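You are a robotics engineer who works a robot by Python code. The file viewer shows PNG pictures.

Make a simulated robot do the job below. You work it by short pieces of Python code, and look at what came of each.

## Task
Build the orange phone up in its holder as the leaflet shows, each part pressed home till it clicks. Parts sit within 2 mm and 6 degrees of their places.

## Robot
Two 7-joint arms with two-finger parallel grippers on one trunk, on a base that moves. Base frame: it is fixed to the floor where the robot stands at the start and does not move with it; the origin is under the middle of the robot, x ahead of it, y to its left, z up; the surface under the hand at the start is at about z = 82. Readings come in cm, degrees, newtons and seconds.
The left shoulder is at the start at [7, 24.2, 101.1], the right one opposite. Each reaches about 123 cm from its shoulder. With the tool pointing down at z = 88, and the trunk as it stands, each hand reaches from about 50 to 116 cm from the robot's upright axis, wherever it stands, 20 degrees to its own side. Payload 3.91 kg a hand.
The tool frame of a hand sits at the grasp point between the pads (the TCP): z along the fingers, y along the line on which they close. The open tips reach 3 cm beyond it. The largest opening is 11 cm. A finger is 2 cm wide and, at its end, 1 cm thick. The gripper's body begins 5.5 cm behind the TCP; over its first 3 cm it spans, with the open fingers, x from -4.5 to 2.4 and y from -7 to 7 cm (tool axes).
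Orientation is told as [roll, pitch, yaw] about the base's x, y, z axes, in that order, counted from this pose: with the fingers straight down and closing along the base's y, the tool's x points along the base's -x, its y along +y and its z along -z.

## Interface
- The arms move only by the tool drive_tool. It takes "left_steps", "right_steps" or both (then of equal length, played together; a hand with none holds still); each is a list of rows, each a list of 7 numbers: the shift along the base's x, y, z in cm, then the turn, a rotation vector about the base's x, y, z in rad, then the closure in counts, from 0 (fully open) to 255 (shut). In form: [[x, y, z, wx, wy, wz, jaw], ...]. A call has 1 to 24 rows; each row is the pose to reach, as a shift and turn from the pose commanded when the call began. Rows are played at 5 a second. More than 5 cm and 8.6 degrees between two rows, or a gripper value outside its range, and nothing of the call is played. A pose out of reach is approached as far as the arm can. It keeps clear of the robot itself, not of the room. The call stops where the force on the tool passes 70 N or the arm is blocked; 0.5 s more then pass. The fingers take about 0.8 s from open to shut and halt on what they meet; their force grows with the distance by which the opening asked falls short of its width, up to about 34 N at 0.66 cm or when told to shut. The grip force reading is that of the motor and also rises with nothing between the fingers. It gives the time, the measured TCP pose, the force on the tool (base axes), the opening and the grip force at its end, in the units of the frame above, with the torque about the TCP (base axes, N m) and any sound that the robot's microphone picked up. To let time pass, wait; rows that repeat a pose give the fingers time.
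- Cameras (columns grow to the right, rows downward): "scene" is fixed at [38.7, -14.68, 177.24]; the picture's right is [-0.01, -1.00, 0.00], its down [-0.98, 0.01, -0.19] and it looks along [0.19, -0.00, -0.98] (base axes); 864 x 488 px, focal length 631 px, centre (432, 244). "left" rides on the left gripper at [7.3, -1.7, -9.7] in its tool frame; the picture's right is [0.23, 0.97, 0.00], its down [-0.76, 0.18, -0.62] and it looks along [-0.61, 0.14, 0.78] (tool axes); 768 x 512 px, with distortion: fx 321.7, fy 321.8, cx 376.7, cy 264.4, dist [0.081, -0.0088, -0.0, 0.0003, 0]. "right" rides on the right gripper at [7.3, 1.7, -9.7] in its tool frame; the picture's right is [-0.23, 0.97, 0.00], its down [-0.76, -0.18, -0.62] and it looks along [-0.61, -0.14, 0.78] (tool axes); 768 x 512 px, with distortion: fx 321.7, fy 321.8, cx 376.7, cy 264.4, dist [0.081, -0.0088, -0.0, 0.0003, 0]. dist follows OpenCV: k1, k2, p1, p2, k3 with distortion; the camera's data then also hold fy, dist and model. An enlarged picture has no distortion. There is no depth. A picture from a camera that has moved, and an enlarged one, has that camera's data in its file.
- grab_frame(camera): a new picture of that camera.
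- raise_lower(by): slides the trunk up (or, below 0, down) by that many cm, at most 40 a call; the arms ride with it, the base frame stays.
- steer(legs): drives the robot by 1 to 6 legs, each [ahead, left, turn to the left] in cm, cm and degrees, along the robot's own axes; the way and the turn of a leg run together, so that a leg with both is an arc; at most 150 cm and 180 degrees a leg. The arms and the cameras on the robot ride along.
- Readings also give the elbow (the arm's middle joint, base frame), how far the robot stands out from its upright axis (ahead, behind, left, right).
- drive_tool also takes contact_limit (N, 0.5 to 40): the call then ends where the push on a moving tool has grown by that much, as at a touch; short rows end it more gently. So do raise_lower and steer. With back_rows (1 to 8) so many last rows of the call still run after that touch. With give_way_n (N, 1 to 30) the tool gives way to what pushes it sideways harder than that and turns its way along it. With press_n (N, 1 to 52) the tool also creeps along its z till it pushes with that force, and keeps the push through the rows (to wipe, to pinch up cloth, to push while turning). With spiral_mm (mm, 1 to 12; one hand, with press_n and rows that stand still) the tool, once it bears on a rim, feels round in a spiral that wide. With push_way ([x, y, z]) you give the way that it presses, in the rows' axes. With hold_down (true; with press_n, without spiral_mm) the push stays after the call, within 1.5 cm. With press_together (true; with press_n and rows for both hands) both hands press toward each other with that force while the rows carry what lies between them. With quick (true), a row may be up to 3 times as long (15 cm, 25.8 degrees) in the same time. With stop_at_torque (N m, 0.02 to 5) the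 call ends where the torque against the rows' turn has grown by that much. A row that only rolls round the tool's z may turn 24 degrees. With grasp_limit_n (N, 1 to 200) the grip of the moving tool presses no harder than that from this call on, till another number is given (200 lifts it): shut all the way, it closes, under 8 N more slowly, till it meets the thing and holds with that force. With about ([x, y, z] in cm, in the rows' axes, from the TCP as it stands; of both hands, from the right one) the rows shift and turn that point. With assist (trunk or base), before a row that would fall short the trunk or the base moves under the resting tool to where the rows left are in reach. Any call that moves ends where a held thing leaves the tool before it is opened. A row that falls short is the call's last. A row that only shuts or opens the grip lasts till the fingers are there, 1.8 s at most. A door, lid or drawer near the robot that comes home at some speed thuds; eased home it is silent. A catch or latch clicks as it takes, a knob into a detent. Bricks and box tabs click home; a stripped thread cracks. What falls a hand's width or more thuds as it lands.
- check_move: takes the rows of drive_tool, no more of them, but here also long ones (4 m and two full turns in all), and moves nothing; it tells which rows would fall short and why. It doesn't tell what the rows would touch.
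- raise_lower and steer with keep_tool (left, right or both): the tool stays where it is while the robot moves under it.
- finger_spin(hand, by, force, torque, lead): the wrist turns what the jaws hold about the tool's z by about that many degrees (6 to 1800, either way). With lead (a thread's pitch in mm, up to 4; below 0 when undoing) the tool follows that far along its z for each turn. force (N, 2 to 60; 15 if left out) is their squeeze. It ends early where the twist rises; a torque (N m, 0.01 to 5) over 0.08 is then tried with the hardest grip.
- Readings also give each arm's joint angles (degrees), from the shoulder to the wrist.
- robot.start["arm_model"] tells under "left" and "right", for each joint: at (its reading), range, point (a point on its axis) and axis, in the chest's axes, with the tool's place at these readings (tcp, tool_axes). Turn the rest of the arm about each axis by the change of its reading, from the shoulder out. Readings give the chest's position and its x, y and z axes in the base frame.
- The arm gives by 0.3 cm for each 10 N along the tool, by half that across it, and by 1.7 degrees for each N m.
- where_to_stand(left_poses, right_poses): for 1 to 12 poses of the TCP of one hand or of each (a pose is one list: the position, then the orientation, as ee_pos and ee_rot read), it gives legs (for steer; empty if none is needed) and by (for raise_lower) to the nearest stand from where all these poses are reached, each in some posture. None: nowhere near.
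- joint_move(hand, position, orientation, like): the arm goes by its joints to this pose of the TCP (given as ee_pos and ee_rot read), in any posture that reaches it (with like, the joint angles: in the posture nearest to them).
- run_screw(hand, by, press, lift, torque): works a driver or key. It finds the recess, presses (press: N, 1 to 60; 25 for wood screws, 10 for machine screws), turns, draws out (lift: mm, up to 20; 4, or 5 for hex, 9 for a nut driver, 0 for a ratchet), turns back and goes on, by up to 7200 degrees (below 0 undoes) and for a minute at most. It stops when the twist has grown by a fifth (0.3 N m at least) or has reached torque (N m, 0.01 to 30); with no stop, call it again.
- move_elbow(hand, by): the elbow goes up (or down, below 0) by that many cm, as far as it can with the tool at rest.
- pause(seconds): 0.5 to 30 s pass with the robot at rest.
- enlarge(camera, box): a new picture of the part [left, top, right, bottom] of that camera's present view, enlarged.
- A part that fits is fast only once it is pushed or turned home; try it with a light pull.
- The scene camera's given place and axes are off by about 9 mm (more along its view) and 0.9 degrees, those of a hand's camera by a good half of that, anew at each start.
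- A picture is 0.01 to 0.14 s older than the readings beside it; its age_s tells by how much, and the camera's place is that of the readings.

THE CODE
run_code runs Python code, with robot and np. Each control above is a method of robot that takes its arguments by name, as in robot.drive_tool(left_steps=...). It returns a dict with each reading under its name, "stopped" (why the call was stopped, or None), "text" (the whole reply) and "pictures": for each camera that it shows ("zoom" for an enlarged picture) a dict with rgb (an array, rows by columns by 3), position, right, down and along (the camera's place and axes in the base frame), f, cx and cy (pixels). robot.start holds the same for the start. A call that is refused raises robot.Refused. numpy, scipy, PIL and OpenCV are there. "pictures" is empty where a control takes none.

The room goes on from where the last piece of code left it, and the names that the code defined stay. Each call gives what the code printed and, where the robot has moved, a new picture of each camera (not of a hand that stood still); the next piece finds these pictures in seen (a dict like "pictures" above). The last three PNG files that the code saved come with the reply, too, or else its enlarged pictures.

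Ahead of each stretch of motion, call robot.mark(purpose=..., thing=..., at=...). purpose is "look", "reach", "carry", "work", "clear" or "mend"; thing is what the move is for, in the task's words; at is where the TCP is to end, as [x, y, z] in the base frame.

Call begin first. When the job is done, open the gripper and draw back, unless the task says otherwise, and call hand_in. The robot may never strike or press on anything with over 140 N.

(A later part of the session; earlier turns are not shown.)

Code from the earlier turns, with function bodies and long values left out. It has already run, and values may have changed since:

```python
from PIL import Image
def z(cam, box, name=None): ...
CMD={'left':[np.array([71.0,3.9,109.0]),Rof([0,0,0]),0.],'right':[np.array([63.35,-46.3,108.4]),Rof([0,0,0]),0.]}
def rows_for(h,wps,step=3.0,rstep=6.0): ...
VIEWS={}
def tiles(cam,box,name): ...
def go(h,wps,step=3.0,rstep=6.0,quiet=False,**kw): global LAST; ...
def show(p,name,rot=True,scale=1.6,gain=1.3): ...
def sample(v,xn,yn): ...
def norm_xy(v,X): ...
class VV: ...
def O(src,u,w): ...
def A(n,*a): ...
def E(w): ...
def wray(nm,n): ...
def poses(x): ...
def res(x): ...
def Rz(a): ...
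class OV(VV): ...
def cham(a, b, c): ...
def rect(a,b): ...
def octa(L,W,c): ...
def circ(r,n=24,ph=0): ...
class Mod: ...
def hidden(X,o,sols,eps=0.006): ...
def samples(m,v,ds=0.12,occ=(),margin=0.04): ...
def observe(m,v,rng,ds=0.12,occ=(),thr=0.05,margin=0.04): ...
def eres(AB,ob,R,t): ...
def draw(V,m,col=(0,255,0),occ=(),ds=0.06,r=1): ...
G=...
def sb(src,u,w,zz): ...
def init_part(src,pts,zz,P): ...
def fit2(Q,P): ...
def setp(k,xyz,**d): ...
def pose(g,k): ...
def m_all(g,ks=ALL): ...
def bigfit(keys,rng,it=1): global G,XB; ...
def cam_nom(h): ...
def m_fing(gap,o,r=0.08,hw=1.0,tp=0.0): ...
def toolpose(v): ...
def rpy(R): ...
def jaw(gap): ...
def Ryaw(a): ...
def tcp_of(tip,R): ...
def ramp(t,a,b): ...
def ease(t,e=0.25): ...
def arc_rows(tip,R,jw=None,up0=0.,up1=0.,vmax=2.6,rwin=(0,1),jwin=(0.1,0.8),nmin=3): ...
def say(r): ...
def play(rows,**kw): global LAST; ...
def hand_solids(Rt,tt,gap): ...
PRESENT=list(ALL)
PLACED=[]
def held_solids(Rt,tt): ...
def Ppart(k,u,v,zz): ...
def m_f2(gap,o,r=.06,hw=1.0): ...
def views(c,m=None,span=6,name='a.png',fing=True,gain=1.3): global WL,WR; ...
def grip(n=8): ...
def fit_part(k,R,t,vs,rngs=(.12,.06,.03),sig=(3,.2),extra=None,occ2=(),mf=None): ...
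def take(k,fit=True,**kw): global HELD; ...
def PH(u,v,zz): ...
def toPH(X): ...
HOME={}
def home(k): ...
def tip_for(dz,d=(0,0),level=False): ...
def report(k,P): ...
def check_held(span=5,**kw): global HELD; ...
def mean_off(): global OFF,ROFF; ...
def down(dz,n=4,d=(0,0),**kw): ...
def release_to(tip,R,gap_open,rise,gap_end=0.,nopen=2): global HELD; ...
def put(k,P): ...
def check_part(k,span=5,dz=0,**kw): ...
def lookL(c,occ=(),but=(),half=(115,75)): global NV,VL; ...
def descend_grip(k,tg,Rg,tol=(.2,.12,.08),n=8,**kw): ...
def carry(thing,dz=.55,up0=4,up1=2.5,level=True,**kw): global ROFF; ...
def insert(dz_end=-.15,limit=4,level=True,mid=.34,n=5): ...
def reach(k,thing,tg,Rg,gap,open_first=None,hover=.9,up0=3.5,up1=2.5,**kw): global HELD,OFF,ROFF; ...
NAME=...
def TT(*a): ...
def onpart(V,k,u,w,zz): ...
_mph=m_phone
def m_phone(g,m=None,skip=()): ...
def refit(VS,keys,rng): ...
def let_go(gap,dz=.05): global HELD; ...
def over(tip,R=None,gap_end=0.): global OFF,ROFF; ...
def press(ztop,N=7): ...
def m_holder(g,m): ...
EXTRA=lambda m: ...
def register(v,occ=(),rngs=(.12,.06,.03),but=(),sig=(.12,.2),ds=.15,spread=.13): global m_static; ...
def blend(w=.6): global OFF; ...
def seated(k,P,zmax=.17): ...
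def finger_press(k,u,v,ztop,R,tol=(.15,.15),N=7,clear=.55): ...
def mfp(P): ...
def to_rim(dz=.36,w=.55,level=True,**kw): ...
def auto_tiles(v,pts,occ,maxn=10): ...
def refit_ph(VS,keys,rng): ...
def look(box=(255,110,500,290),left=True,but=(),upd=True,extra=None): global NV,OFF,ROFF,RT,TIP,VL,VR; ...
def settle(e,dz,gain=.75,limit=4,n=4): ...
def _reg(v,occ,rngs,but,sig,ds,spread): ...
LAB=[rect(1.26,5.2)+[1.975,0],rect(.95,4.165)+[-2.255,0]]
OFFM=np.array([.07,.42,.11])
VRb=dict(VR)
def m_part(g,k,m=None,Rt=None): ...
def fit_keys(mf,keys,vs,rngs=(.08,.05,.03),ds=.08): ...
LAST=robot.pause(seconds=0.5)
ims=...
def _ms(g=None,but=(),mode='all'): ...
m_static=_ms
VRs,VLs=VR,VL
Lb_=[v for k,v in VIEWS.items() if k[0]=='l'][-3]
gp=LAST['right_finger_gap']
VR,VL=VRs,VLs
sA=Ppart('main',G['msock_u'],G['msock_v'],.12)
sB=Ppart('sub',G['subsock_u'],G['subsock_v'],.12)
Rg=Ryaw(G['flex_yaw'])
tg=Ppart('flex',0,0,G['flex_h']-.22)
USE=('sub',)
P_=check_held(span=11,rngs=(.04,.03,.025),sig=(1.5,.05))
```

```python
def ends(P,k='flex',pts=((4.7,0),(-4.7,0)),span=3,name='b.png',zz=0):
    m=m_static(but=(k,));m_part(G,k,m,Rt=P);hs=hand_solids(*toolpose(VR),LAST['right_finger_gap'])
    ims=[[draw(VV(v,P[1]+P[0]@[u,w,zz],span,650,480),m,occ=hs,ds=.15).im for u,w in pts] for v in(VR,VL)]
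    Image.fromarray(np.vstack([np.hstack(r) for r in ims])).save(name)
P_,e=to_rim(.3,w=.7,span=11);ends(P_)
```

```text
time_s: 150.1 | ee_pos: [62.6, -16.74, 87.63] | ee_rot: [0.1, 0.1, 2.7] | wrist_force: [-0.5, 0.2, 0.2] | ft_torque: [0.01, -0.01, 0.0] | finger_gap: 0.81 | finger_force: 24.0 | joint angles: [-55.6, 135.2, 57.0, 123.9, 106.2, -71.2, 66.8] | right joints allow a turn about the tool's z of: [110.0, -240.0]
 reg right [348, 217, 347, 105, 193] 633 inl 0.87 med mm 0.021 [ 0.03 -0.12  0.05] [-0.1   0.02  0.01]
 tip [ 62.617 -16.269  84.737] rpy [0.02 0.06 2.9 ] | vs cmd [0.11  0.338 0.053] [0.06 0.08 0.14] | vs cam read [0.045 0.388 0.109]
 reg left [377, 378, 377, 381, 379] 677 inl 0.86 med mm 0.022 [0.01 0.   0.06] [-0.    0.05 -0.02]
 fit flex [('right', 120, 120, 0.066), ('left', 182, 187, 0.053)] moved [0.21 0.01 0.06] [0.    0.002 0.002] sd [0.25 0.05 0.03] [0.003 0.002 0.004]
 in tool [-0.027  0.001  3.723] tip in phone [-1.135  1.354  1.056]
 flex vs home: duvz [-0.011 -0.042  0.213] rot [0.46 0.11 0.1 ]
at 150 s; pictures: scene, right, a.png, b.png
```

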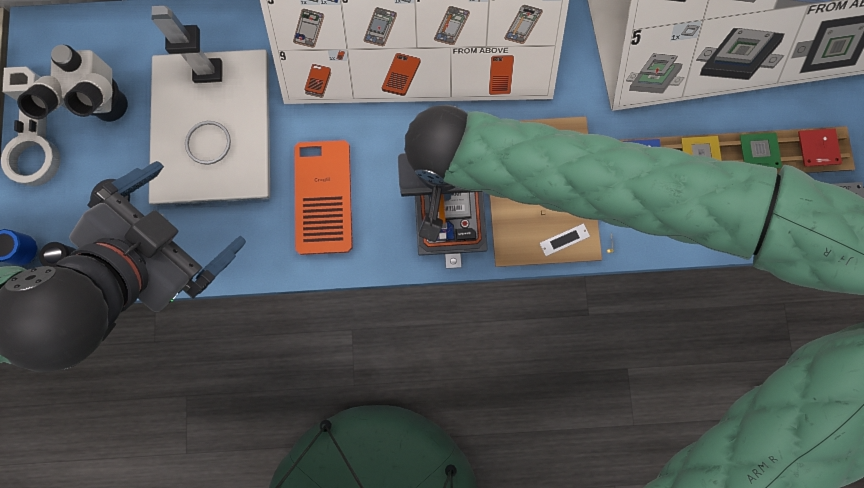

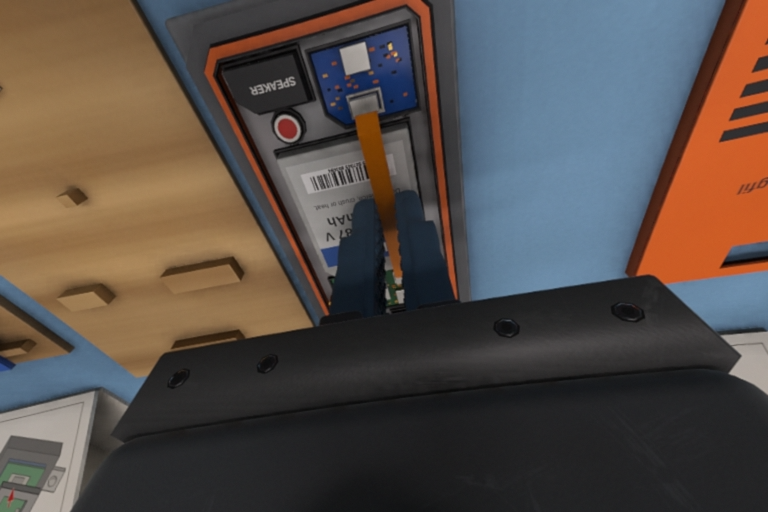

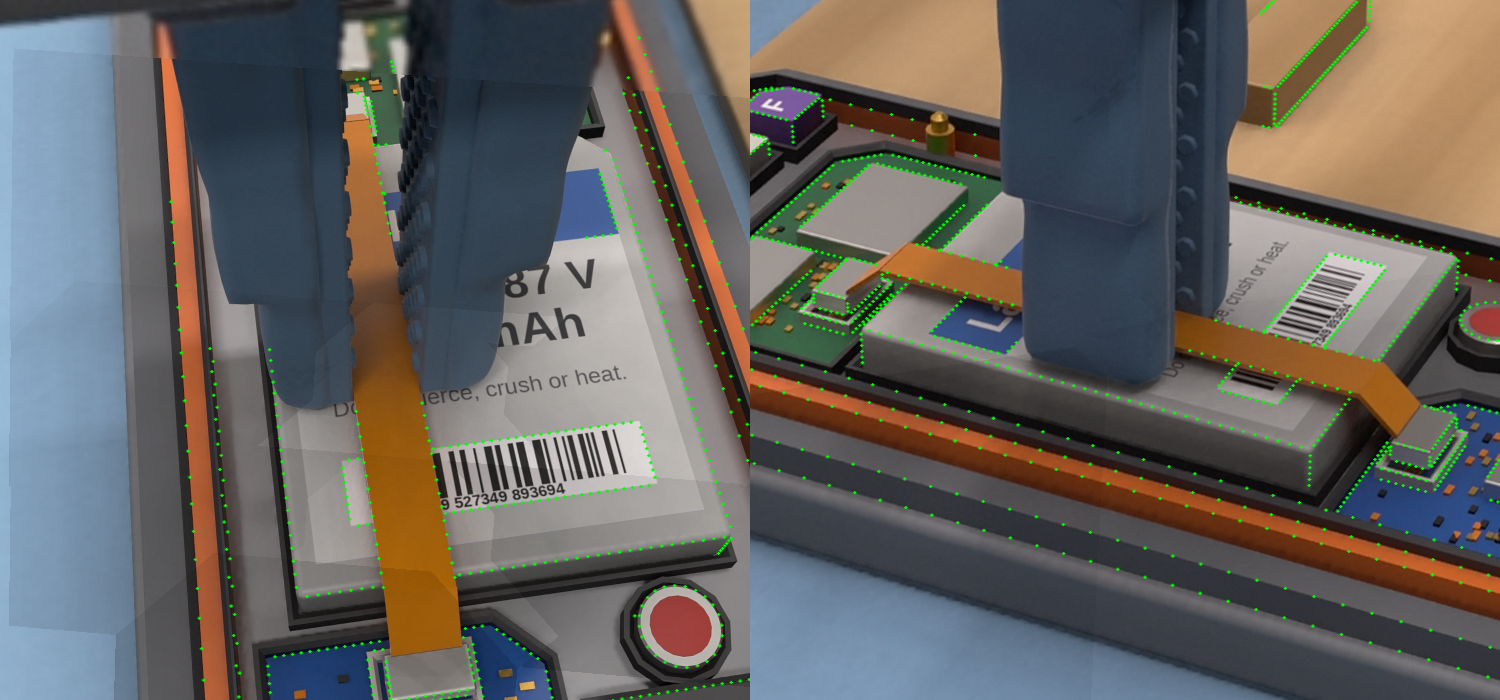

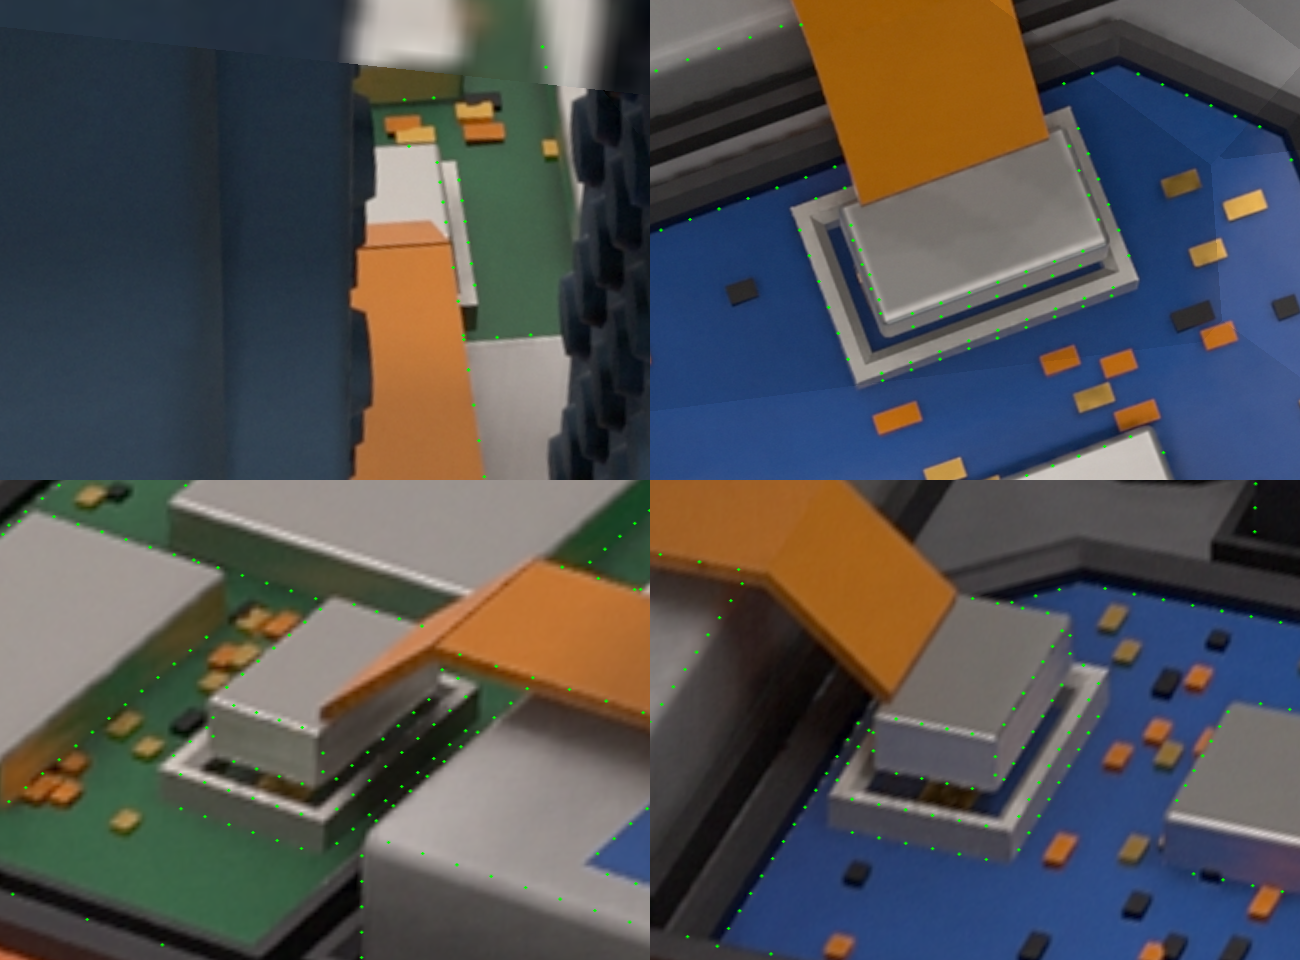

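```python
settle(e,.22,limit=4,n=3);look();P_=check_held(span=11,rngs=(.04,.03,.025),sig=(1,.05));ends(P_)
```

```text
time_s: 151.8 | ee_pos: [62.54, -16.65, 87.56] | ee_rot: [0.1, 0.1, 2.7] | wrist_force: [0.0, -0.9, 0.3] | ft_torque: [-0.03, -0.01, -0.05] | finger_gap: 0.81 | finger_force: 24.2 | joint angles: [-55.6, 135.4, 57.0, 123.9, 106.1, -71.0, 67.0] | right joints allow a turn about the tool's z of: [110.0, -240.0]
 reg right [332, 202, 117, 139, 111] 598 inl 0.87 med mm 0.020 [-0.01 -0.1   0.02] [ 0.03 -0.01 -0.08]
 tip [ 62.575 -16.149  84.667] rpy [-0.    0.01  2.86] | vs cmd [0.058 0.426 0.202] [0.05 0.03 0.11] | vs cam read [0.158 0.355 0.02 ]
 reg left [365, 365, 365, 365, 365] 645 inl 0.87 med mm 0.023 [0.01 0.   0.05] [ 0.01  0.04 -0.02]
 fit flex [('right', 91, 91, 0.024), ('left', 149, 151, 0.068)] moved [ 0.04  0.03 -0.06] [ 0.008 -0.001 -0.004] sd [0.27 0.06 0.04] [0.003 0.002 0.004]
 in tool [-0.034  0.     3.727] tip in phone [-1.171  1.475  0.986]
 flex vs home: duvz [-0.039  0.078  0.139] rot [0.49 0.09 0.01]
at 152 s; pictures: scene, a.png, b.png
```

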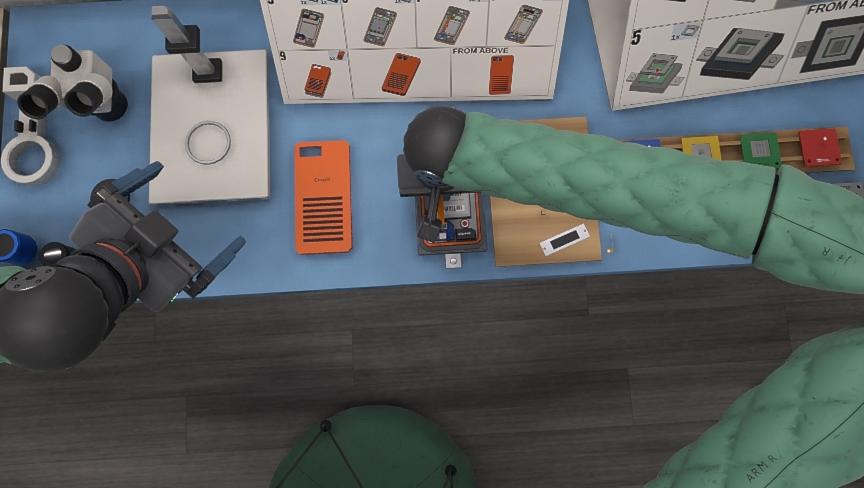

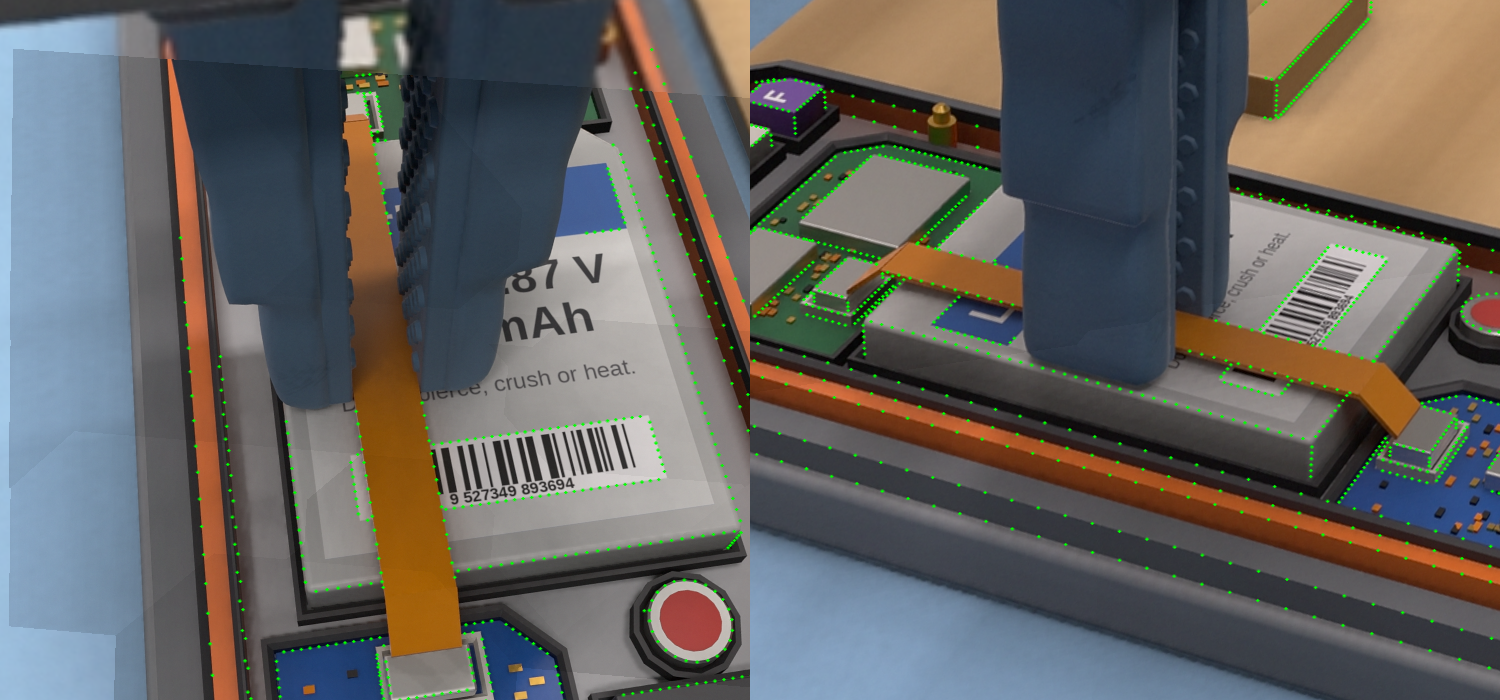

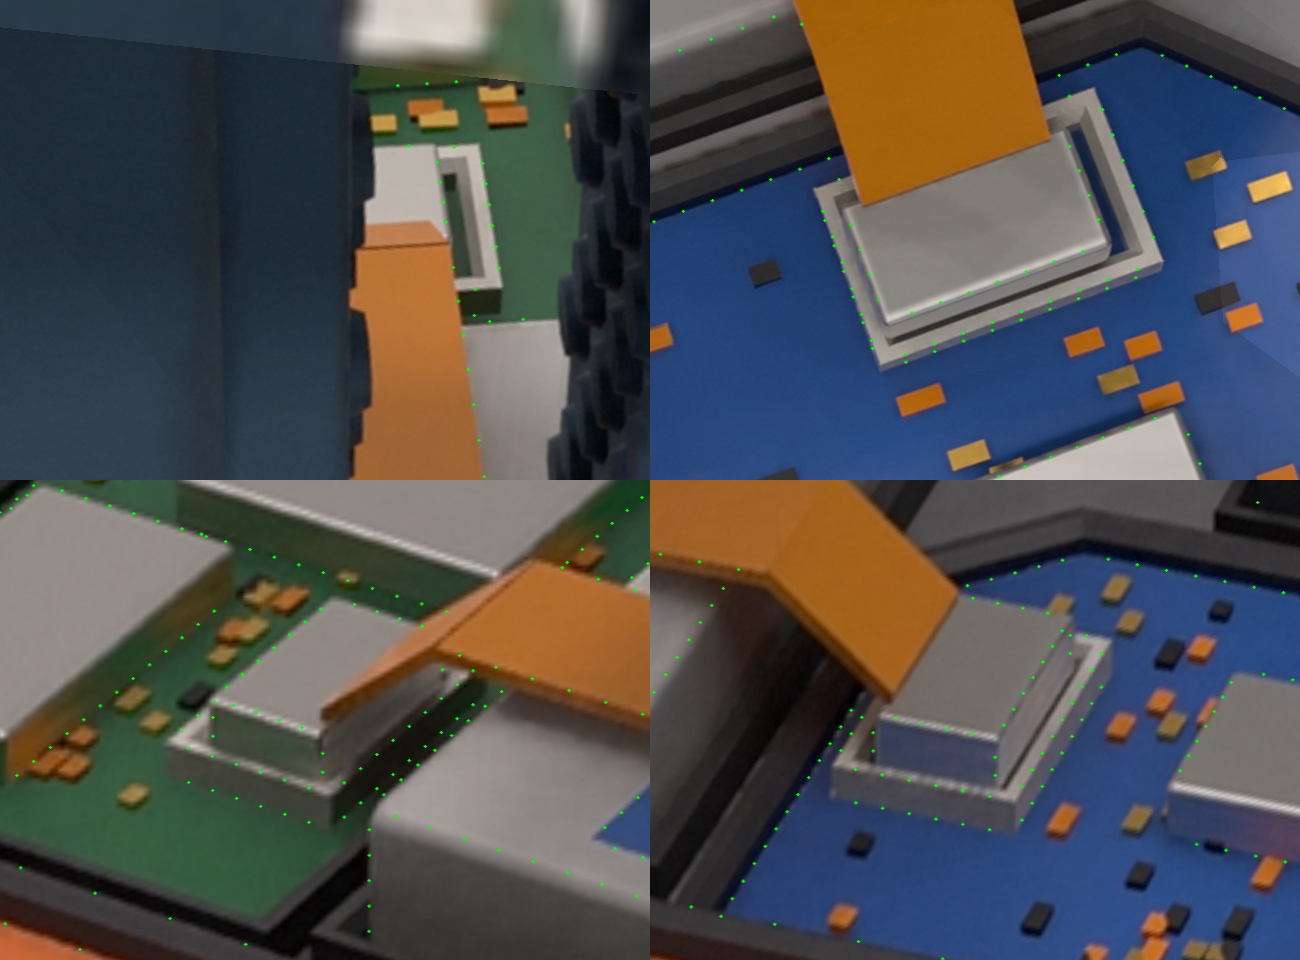

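```python
e=(P_[1]-home('flex')[1])@Rz(G['pyaw']);settle(e,.10,gain=1.0,limit=5,n=2);look();P_=check_held(span=11,rngs=(.04,.03,.025),sig=(1,.05));ends(P_)
```

```text
time_s: 152.7 | ee_pos: [62.66, -16.62, 87.57] | ee_rot: [0.1, 0.1, 2.8] | wrist_force: [-1.5, -1.0, 3.6] | ft_torque: [-0.02, 0.02, 0.0] | finger_gap: 0.81 | finger_force: 24.0 | joint angles: [-55.6, 135.4, 56.9, 123.8, 106.1, -71.0, 66.8] | right joints allow a turn about the tool's z of: [110.0, -240.0]
 reg right [344, 125, 128, 87, 131] 613 inl 0.88 med mm 0.022 [-0.03 -0.11  0.02] [-0.01 -0.02 -0.07]
 tip [ 62.592 -16.195  84.615] rpy [-0.03  0.01  2.88] | vs cmd [0.033 0.457 0.251] [0.02 0.03 0.12] | vs cam read [0.127 0.34  0.021]
 reg left [367, 362, 367, 362, 367] 646 inl 0.86 med mm 0.023 [ 0.   -0.01  0.02] [-0.03  0.05 -0.01]
 fit flex [('right', 91, 91, 0.023), ('left', 139, 142, 0.065)] moved [-0.07 -0.07 -0.01] [ 0.002 -0.001  0.002] sd [0.27 0.06 0.04] [0.003 0.002 0.004]
 in tool [-0.037 -0.001  3.725] tip in phone [-1.156  1.428  0.935]
 flex vs home: duvz [-0.022  0.029  0.09 ] rot [0.39 0.03 0.01]
at 153 s; pictures: scene, a.png, b.png
```

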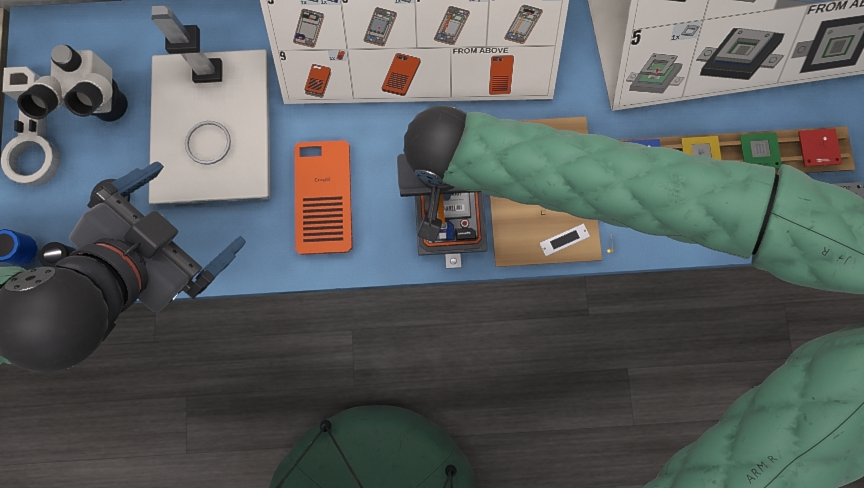

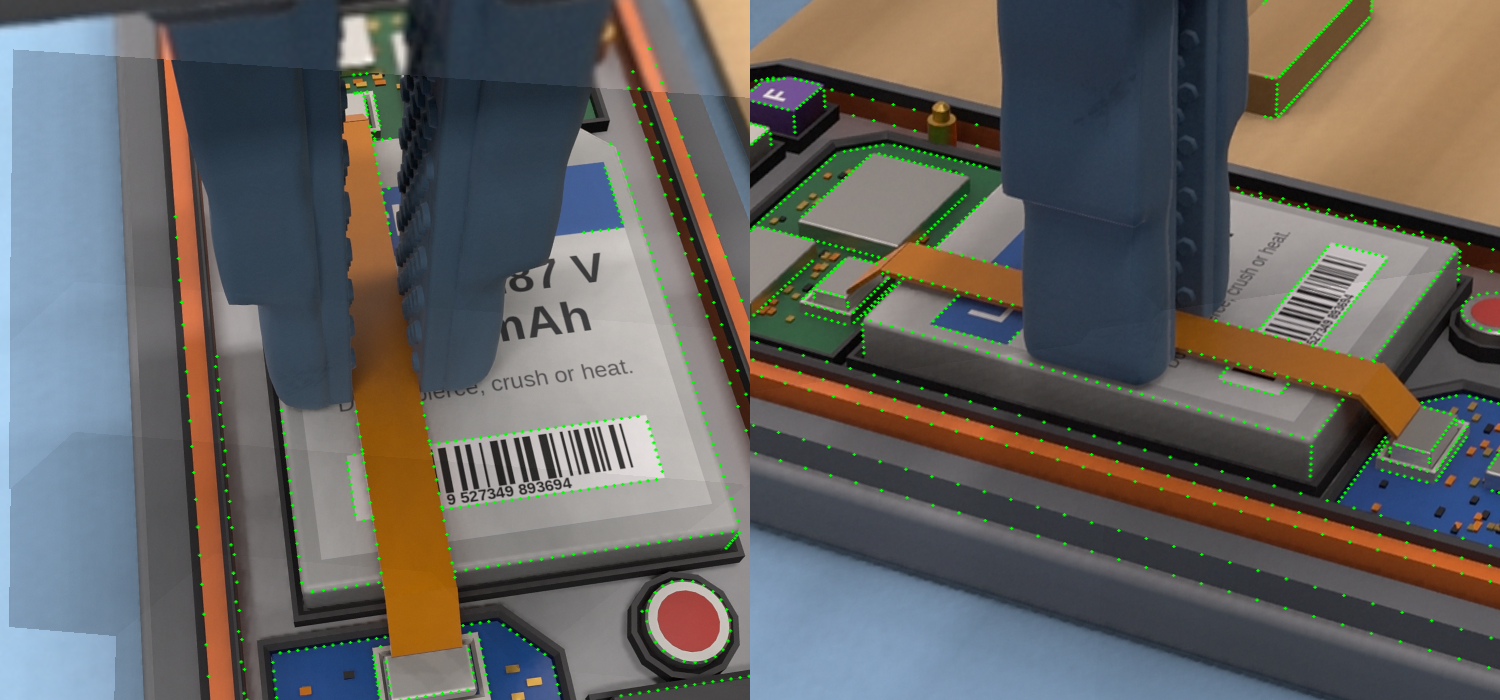

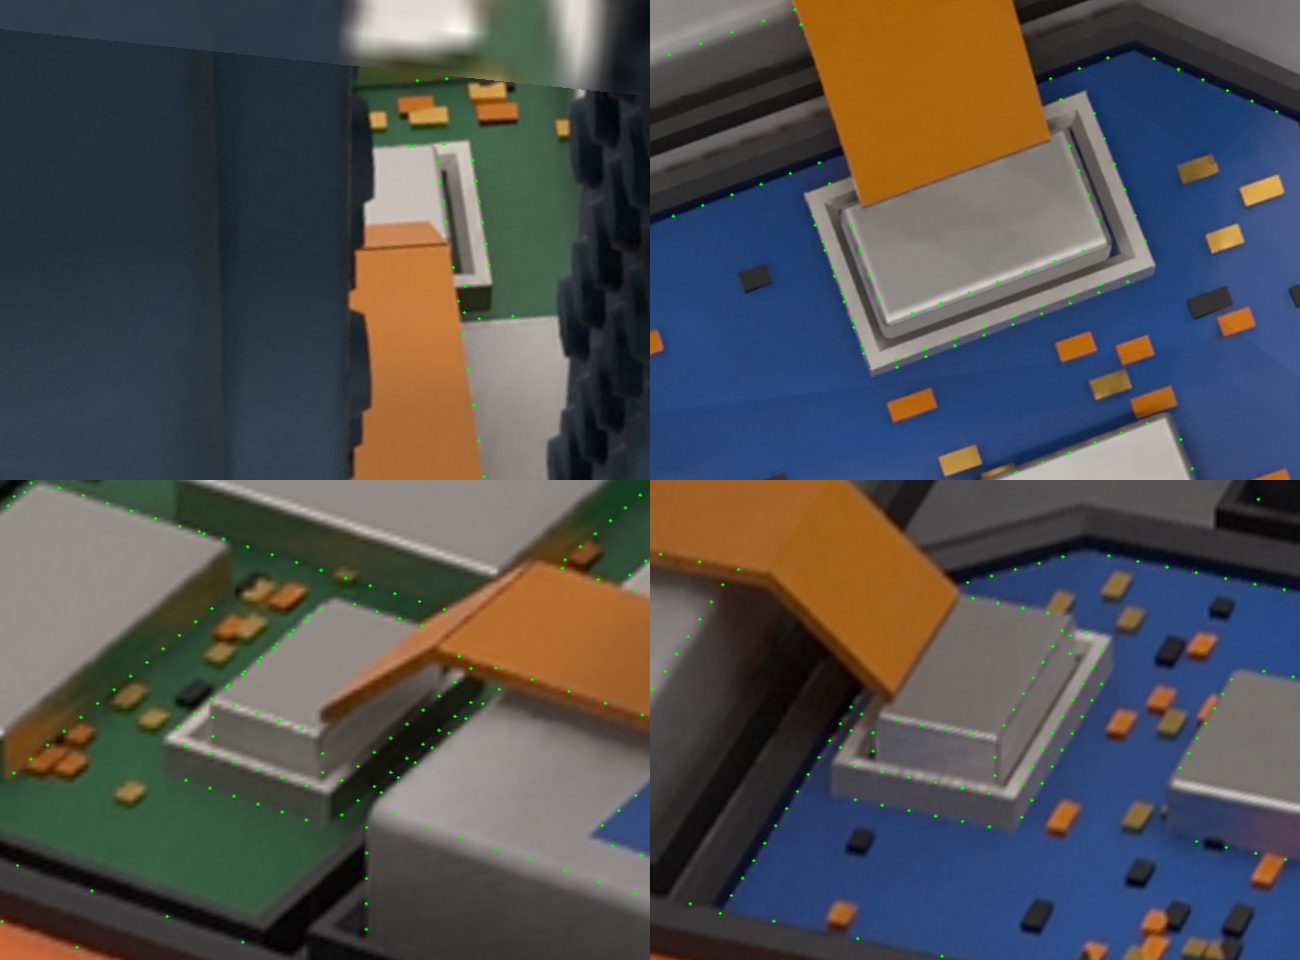

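```python
import inspect
robot.mark(purpose='clear',thing=NAME['flex'],at=(CMD['right'][0]+[0,0,.1]).round(1).tolist())
let_go(1.45,.1)
look(but=('flex',))
P_=check_part('flex',dz=.1,span=11)
```

```text
time_s: 153.6 | ee_pos: [62.65, -16.62, 87.57] | ee_rot: [0.0, 0.1, 2.8] | wrist_force: [-0.4, 2.4, 3.4] | ft_torque: [0.02, -0.02, 0.01] | finger_gap: 1.47 | finger_force: 0.1 | joint angles: [-55.6, 135.4, 56.9, 123.8, 106.1, -71.0, 66.8] | right joints allow a turn about the tool's z of: [110.0, -240.0]
 reg right [346, 105, 106, 179, 206] 645 inl 0.87 med mm 0.019 [ 0.   -0.06  0.01] [-0.01 -0.01  0.04]
 tip [ 62.587 -16.157  84.615] rpy [-0.    0.02  2.86] | vs cmd [0.028 0.494 0.15 ] [0.05 0.03 0.1 ] | vs cam read [0.115 0.349 0.114]
 reg left [389, 391, 389, 196, 184] 719 inl 0.85 med mm 0.028 [0.01 0.01 0.04] [-0.02  0.1  -0.02]
 fit flex [('right', 145, 145, 0.021), ('left', 142, 146, 0.045)] moved [-0.28 -0.05  0.03] [ 0.021 -0.035  0.026] sd [0.25 0.05 0.03] [0.003 0.002 0.004]
 flex vs home: duvz [ 0.02  -0.039  0.127] rot [-0.28 -0.04  0.03]
 tip in phone [-1.159  1.467  0.934]
at 154 s; pictures: scene, right, a.png
```

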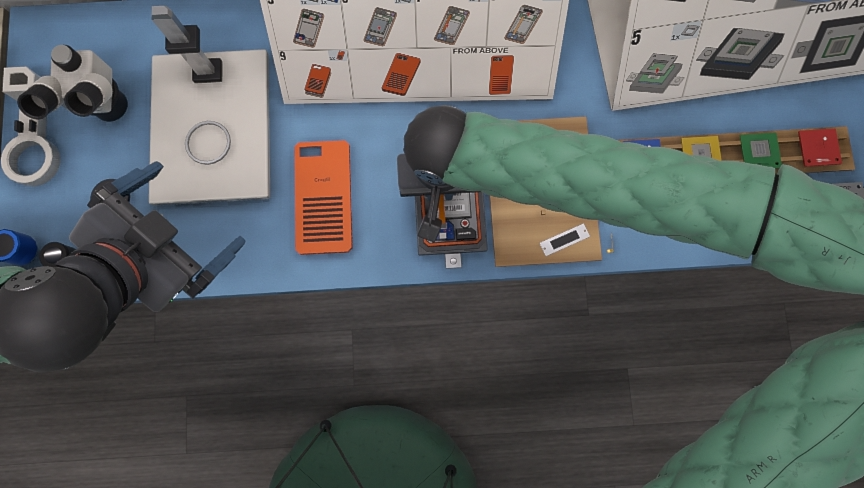

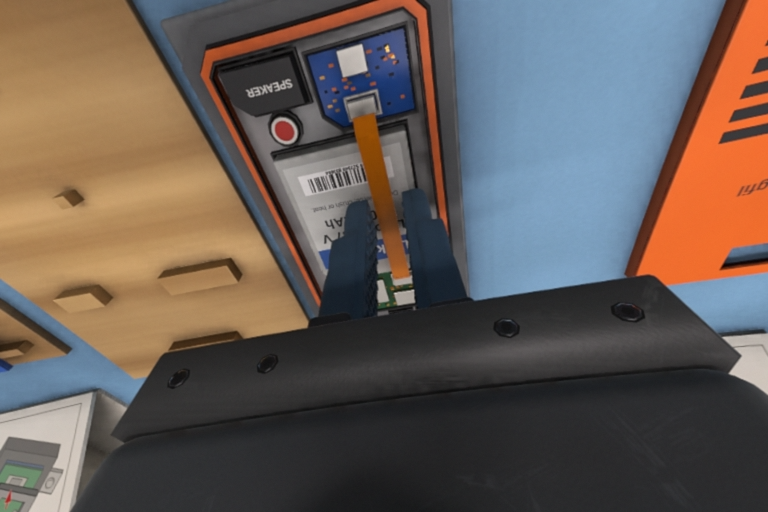

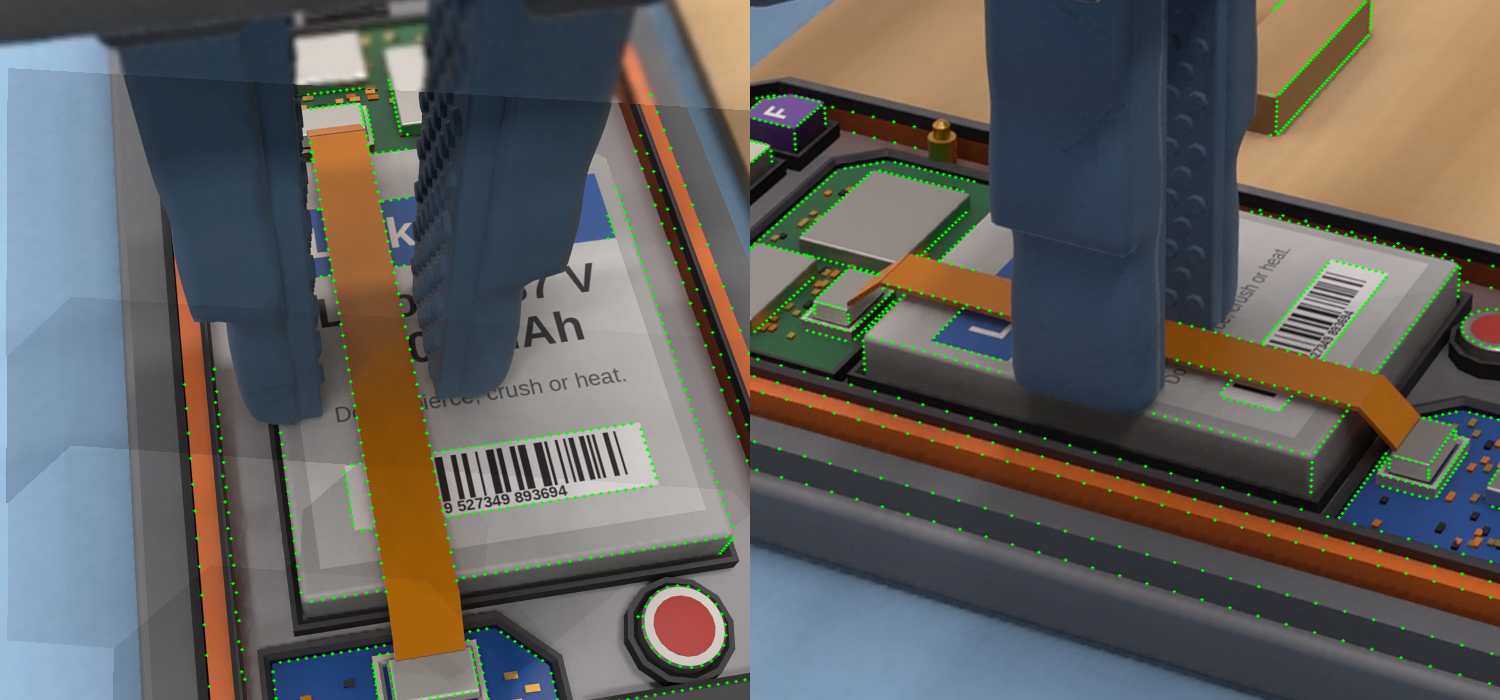

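```python
finger_press('flex',-1.1,1.4,1.02,Ryaw(G['pyaw']) if False else CMD['right'][1],tol=(.25,.25),N=9)
print(LAST['text'][-400:])
P_=check_part('flex',dz=.03,span=11)
```

```text
time_s: 155.6 | ee_pos: [62.46, -16.58, 88.2] | ee_rot: [0.0, -0.1, 2.6] | wrist_force: [0.2, 0.1, -1.1] | ft_torque: [-0.02, 0.04, -0.01] | finger_gap: 0.0 | finger_force: 0.0 | joint angles: [-55.7, 135.2, 57.7, 123.9, 106.2, -71.7, 67.0] | right joints allow a turn about the tool's z of: [110.0, -240.0]
 reg right [253, 260, 389, 160, 246] 705 inl 0.87 med mm 0.020 [ 0.02 -0.09  0.02] [-0.08  0.08 -0.09]
 tip [ 62.55  -16.099  85.238] rpy [-0.1  -0.14  2.86] | vs cmd [-0.036  0.543  0.097] [-0.04 -0.12  0.11] | vs cam read [ 0.059  0.44  -0.002]
[-1.19306077  1.52591509  1.55708393]
time_s: 157.2 | ee_pos: [62.73, -16.48, 87.59] | ee_rot: [0.0, -0.1, 2.6] | wrist_force: [0.8, 1.3, 8.4] | ft_torque: [0.0, 0.03, 0.01] | finger_gap: 0.0 | finger_force: 0.1 | joint angles: [-56.0, 135.3, 57.4, 123.9, 105.7, -71.2, 67.0] | right joints allow a turn about the tool's z of: [110.0, -240.0] | heard: snap
 reg right [379, 168, 198, 193, 229] 687 inl 0.88 med mm 0.022 [ 0.03 -0.06 -0.04] [-0.03 -0.    0.07]
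 tip [ 62.635 -16.12   84.722] rpy [-0.01 -0.2   2.87] | vs cmd [0.046 0.519 0.415] [ 0.05 -0.19  0.11] | vs cam read [0.094 0.364 0.143]
 reg left [408, 408, 408, 238, 408] 729 inl 0.88 med mm 0.026 [0.01 0.   0.04] [-0.04  0.08 -0.  ]
[-1.10957125  1.50174089  1.0412492 ]
les: [-56.0, 135.3, 57.4, 123.9, 105.7, -71.2, 67.0]
right_elbow: [41.94, -60.14, 122.0]
right joints allow a turn about the tool's z of: [110.0, -240.0]
trunk travel left (down, up): [-45.4, 48.6]
robot x, y, heading: [0.21, -0.05, 0.3]
stands out: [68.3, 27.0, 74.5, 69.4]
chest position: [0.8, 0.07, 100.86]
chest axes: [[1.0, 0.0, -0.0076], [0.0, 1.0, -0.0005], [0.0076, 0.0005, 1.0]]
heard: snap
 fit flex [('right', 68, 68, 0.037), ('left', 136, 136, 0.096)] moved [ 0.35 -0.25  0.31] [-0.001  0.015 -0.008] sd [0.33 0.07 0.1 ] [0.004 0.006 0.006]
 flex vs home: duvz [0.003 0.019 0.022] rot [ 0.34 -0.26  0.31]
 tip in phone [-1.11   1.502  1.041]
at 157 s; pictures: scene, right, a.png
```

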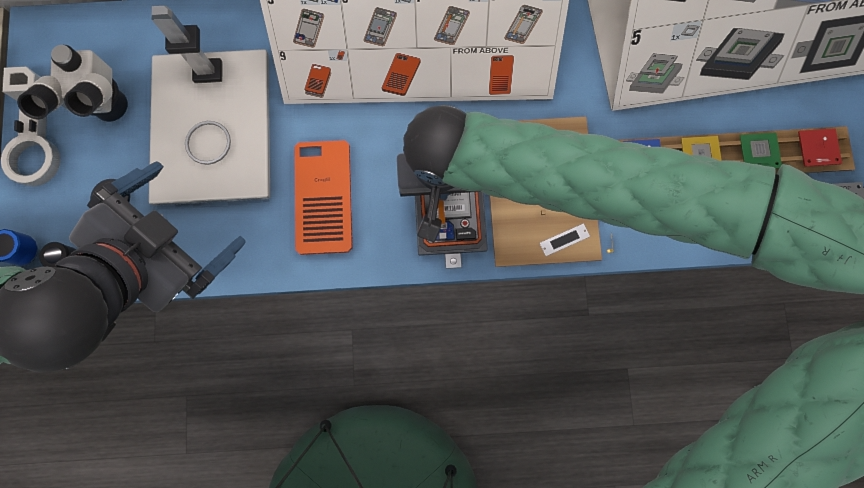

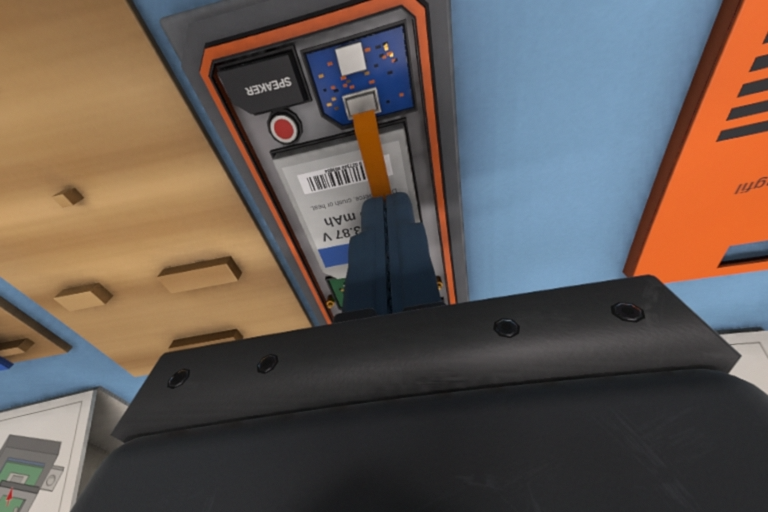

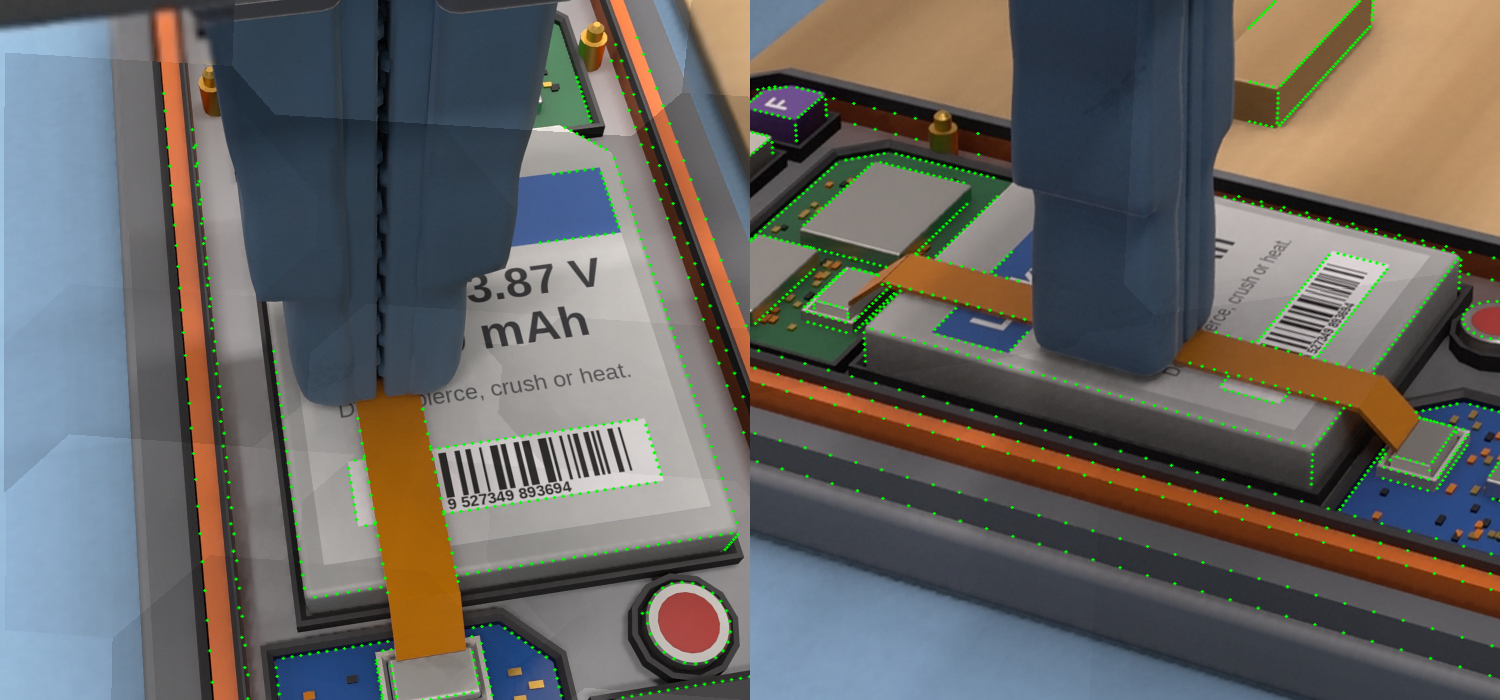

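```python
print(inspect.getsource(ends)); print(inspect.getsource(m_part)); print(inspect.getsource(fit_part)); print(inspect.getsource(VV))
ends(P_)
```

```text
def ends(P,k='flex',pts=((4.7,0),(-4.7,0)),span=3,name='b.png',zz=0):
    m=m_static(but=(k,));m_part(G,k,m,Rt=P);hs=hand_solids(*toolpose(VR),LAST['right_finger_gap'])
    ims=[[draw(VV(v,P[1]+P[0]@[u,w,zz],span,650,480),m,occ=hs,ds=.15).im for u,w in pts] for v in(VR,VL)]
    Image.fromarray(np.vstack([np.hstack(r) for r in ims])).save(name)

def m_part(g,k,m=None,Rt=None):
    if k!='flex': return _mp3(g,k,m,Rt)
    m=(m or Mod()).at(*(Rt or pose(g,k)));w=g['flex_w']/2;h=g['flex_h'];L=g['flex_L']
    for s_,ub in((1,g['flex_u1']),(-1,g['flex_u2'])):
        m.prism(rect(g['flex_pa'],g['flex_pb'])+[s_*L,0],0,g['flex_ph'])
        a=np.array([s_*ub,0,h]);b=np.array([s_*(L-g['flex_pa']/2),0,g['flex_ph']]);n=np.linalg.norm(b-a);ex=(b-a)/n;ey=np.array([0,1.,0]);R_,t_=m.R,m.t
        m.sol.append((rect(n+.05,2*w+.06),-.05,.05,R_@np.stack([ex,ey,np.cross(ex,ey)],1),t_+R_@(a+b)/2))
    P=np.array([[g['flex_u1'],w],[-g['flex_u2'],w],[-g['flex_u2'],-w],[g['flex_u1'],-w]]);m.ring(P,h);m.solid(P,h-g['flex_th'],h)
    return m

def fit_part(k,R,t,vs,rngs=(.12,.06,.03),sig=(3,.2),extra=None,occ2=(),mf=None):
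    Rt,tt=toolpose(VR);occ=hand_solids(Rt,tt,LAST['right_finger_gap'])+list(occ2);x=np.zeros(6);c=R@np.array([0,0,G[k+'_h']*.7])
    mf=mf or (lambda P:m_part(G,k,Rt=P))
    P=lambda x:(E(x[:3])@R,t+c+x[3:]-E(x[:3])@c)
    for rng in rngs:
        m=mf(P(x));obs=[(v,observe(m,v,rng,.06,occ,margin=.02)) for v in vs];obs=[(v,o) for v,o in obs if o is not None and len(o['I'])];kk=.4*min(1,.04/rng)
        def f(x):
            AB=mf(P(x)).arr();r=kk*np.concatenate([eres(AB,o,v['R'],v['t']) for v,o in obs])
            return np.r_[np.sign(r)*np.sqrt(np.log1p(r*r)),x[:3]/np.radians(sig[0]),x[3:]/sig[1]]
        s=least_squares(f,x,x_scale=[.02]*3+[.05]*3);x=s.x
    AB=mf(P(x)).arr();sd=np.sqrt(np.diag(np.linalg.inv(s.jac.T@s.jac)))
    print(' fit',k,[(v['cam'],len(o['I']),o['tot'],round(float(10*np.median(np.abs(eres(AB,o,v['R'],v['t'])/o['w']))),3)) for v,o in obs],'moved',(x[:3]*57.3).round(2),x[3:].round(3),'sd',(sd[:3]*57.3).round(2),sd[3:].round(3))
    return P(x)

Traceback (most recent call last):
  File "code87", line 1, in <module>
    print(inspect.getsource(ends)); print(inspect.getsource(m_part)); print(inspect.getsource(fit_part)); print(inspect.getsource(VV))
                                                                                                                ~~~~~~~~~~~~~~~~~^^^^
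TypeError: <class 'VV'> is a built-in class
at 157 s; pictures: none, as the robot has not moved
```

```python
Ph=home('flex')
ims=[[VV(VL,Ph[1]+Ph[0]@[u,0,.1],2.2,650,480).im for u in (4.7,-4.7)]]
m=m_static(but=('flex',));m_part(G,'flex',m,Rt=Ph);hs=hand_solids(*toolpose(VR),LAST['right_finger_gap'])
ims.append([draw(VV(VL,Ph[1]+Ph[0]@[u,0,.1],2.2,650,480),m,occ=hs,ds=.15).im for u in (4.7,-4.7)])
Image.fromarray(np.vstack([np.hstack(r) for r in ims])).save('b.png')
print({k:round(v,3) for k,v in G.items() if k.startswith('flex') or k.startswith('sh') or k.startswith('cov')})
print(toPH(Ph[1]))
```

```text
{'sh_x': np.float64(55.868), 'sh_y': np.float64(-34.845), 'sh_yaw': np.float64(23.248), 'sh_a': np.float64(2.162), 'sh_b': np.float64(7.304), 'sh_h': np.float64(0.162), 'cov_x': np.float64(63.012), 'cov_y': np.float64(1.528), 'cov_yaw': np.float64(2.04), 'cov_h': np.float64(0.896), 'flex_x': np.float64(62.652), 'flex_y': np.float64(-16.223), 'flex_yaw': np.float64(2.808), 'flex_h': np.float64(0.901), 'flex_L': 4.685, 'flex_pa': np.float64(0.591), 'flex_pb': np.float64(1.057), 'flex_ph': np.float64(0.302), 'flex_w': np.float64(0.909), 'flex_u1': 3.86, 'flex_u2': 3.86, 'flex_th': 0.05, 'flex_z': np.float64(83.801), 'flex_rx': np.float64(0.0), 'flex_ry': np.float64(0.0)}
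[-1.09789121  1.39763086  0.12      ]
at 157 s; pictures: b.png
```

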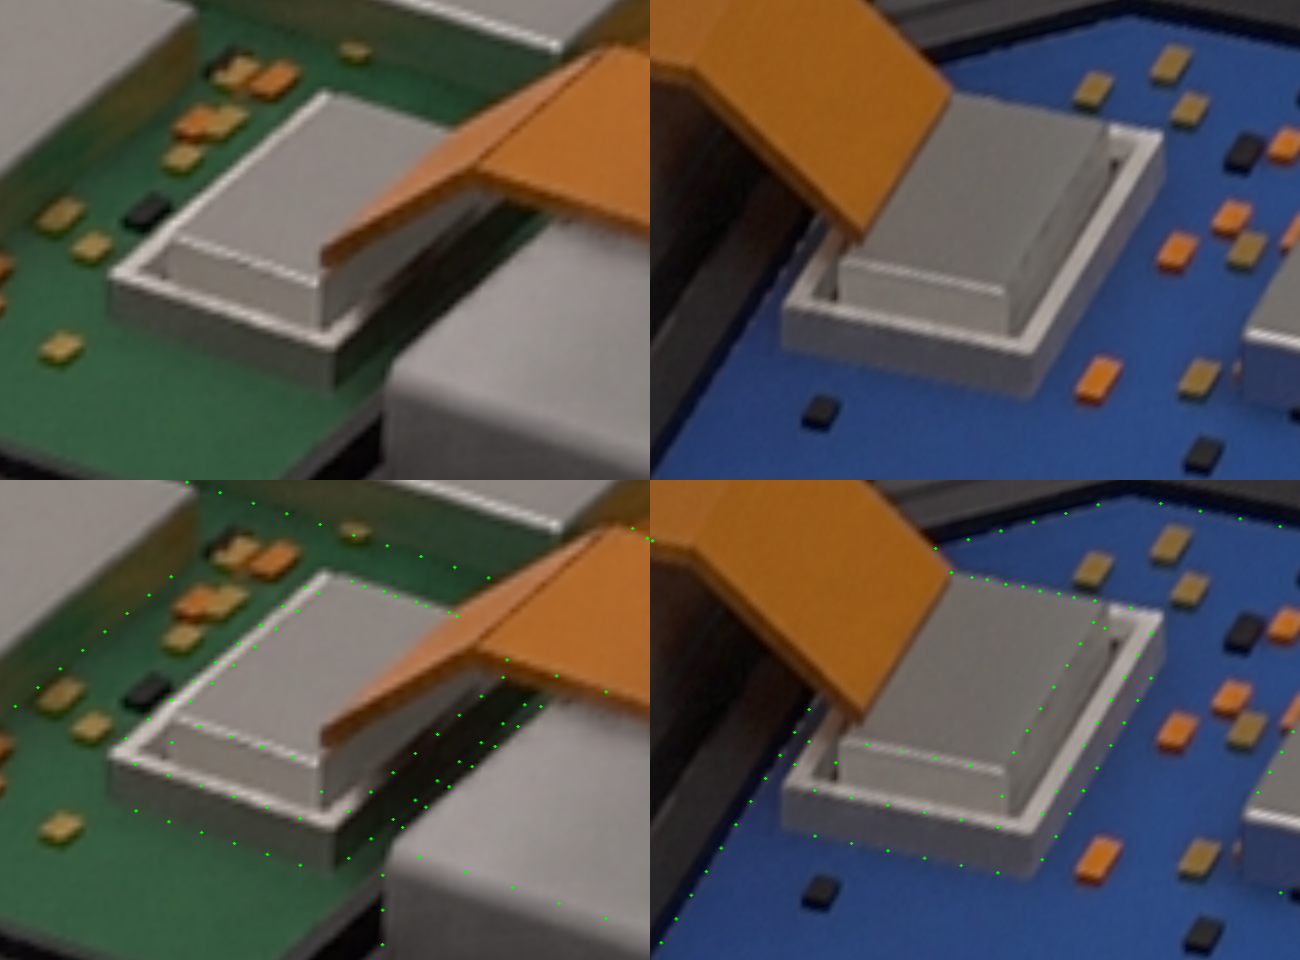

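```python
z('scene',[490,0,570,50],'a.png')
z('scene',[280,45,560,102],'b.png')
z('scene',[530,215,600,262],'c.png')
print(list(VIEWS.keys()))
```

```text
['s0', 'l0', 'r0', 'l1', 'rf', 'r2', 'l3', 'r4', 'l5', 'r6', 'l7', 'r8', 'l9', 'r10', 'l11', 'r12', 'l13', 'r14', 'l15', 'r16', 'l17', 'r18', 'l19', 'r20', 'r21', 'l22', 'r23', 'l24', 'r25', 'l26', 'r27', 'l28', 'rm', 'tmp', 'r29', 'l30', 'r31', 'r32', 'l33', 'r34', 'l35', 'r36', 'l37', 'r38', 'l39', 'r40', 'l41', 'r42', 'l43', 'r44', 'r45', 'l46', 'r47', 'l48', 'r49', 'r50', 'l51', 'r52', 'l53', 'r54', 'l55', 'r56', 'l57', 'r58', 'r59', 'l60', 'r61', 'l62', 's1', 'r63', 'r64', 'l65', 'r66', 'l67', 'r68', 'l69', 'r70', 'l71', 'r72', 'l73', 'r74', 'r75', 'l76', 'r77', 'l78', 'r79', 'r80', 'l81', 'r82', 'l83', 'r84', 'l85', 'r86', 'r87', 'l88', 'r89', 'l90', 'r91', 'r92', 'l93', 'r94', 'l95', 'r96', 'l97', 'r98', 'l99', 'r100', 'l101', 'r102', 'r103', 'l104', 'r105', 'l106', 'r107', 'r108', 'l109', 'r110', 'l111', 'r112', 'l113', 'r114', 'l115', 'r116', 'l117', 'r118', 'r119', 'l120', 'r121', 'l122', 'r123', 'r124', 'l125', 'r126', 'l127', 'r128', 'l129', 'r130', 'l131', 'r132', 'l133', 'r134', 'l135', 'r136', 'l137', 'r138', 'l139', 'r140', 'r141', 'l142', 'r143', 'l144', 'r145', 'l146', 'r147', 'l148', 'r149', 'l150', 'r151', 'l152', 'r153', 'r154', 'l155']
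at 157 s; pictures: a.png, b.png, c.png
```

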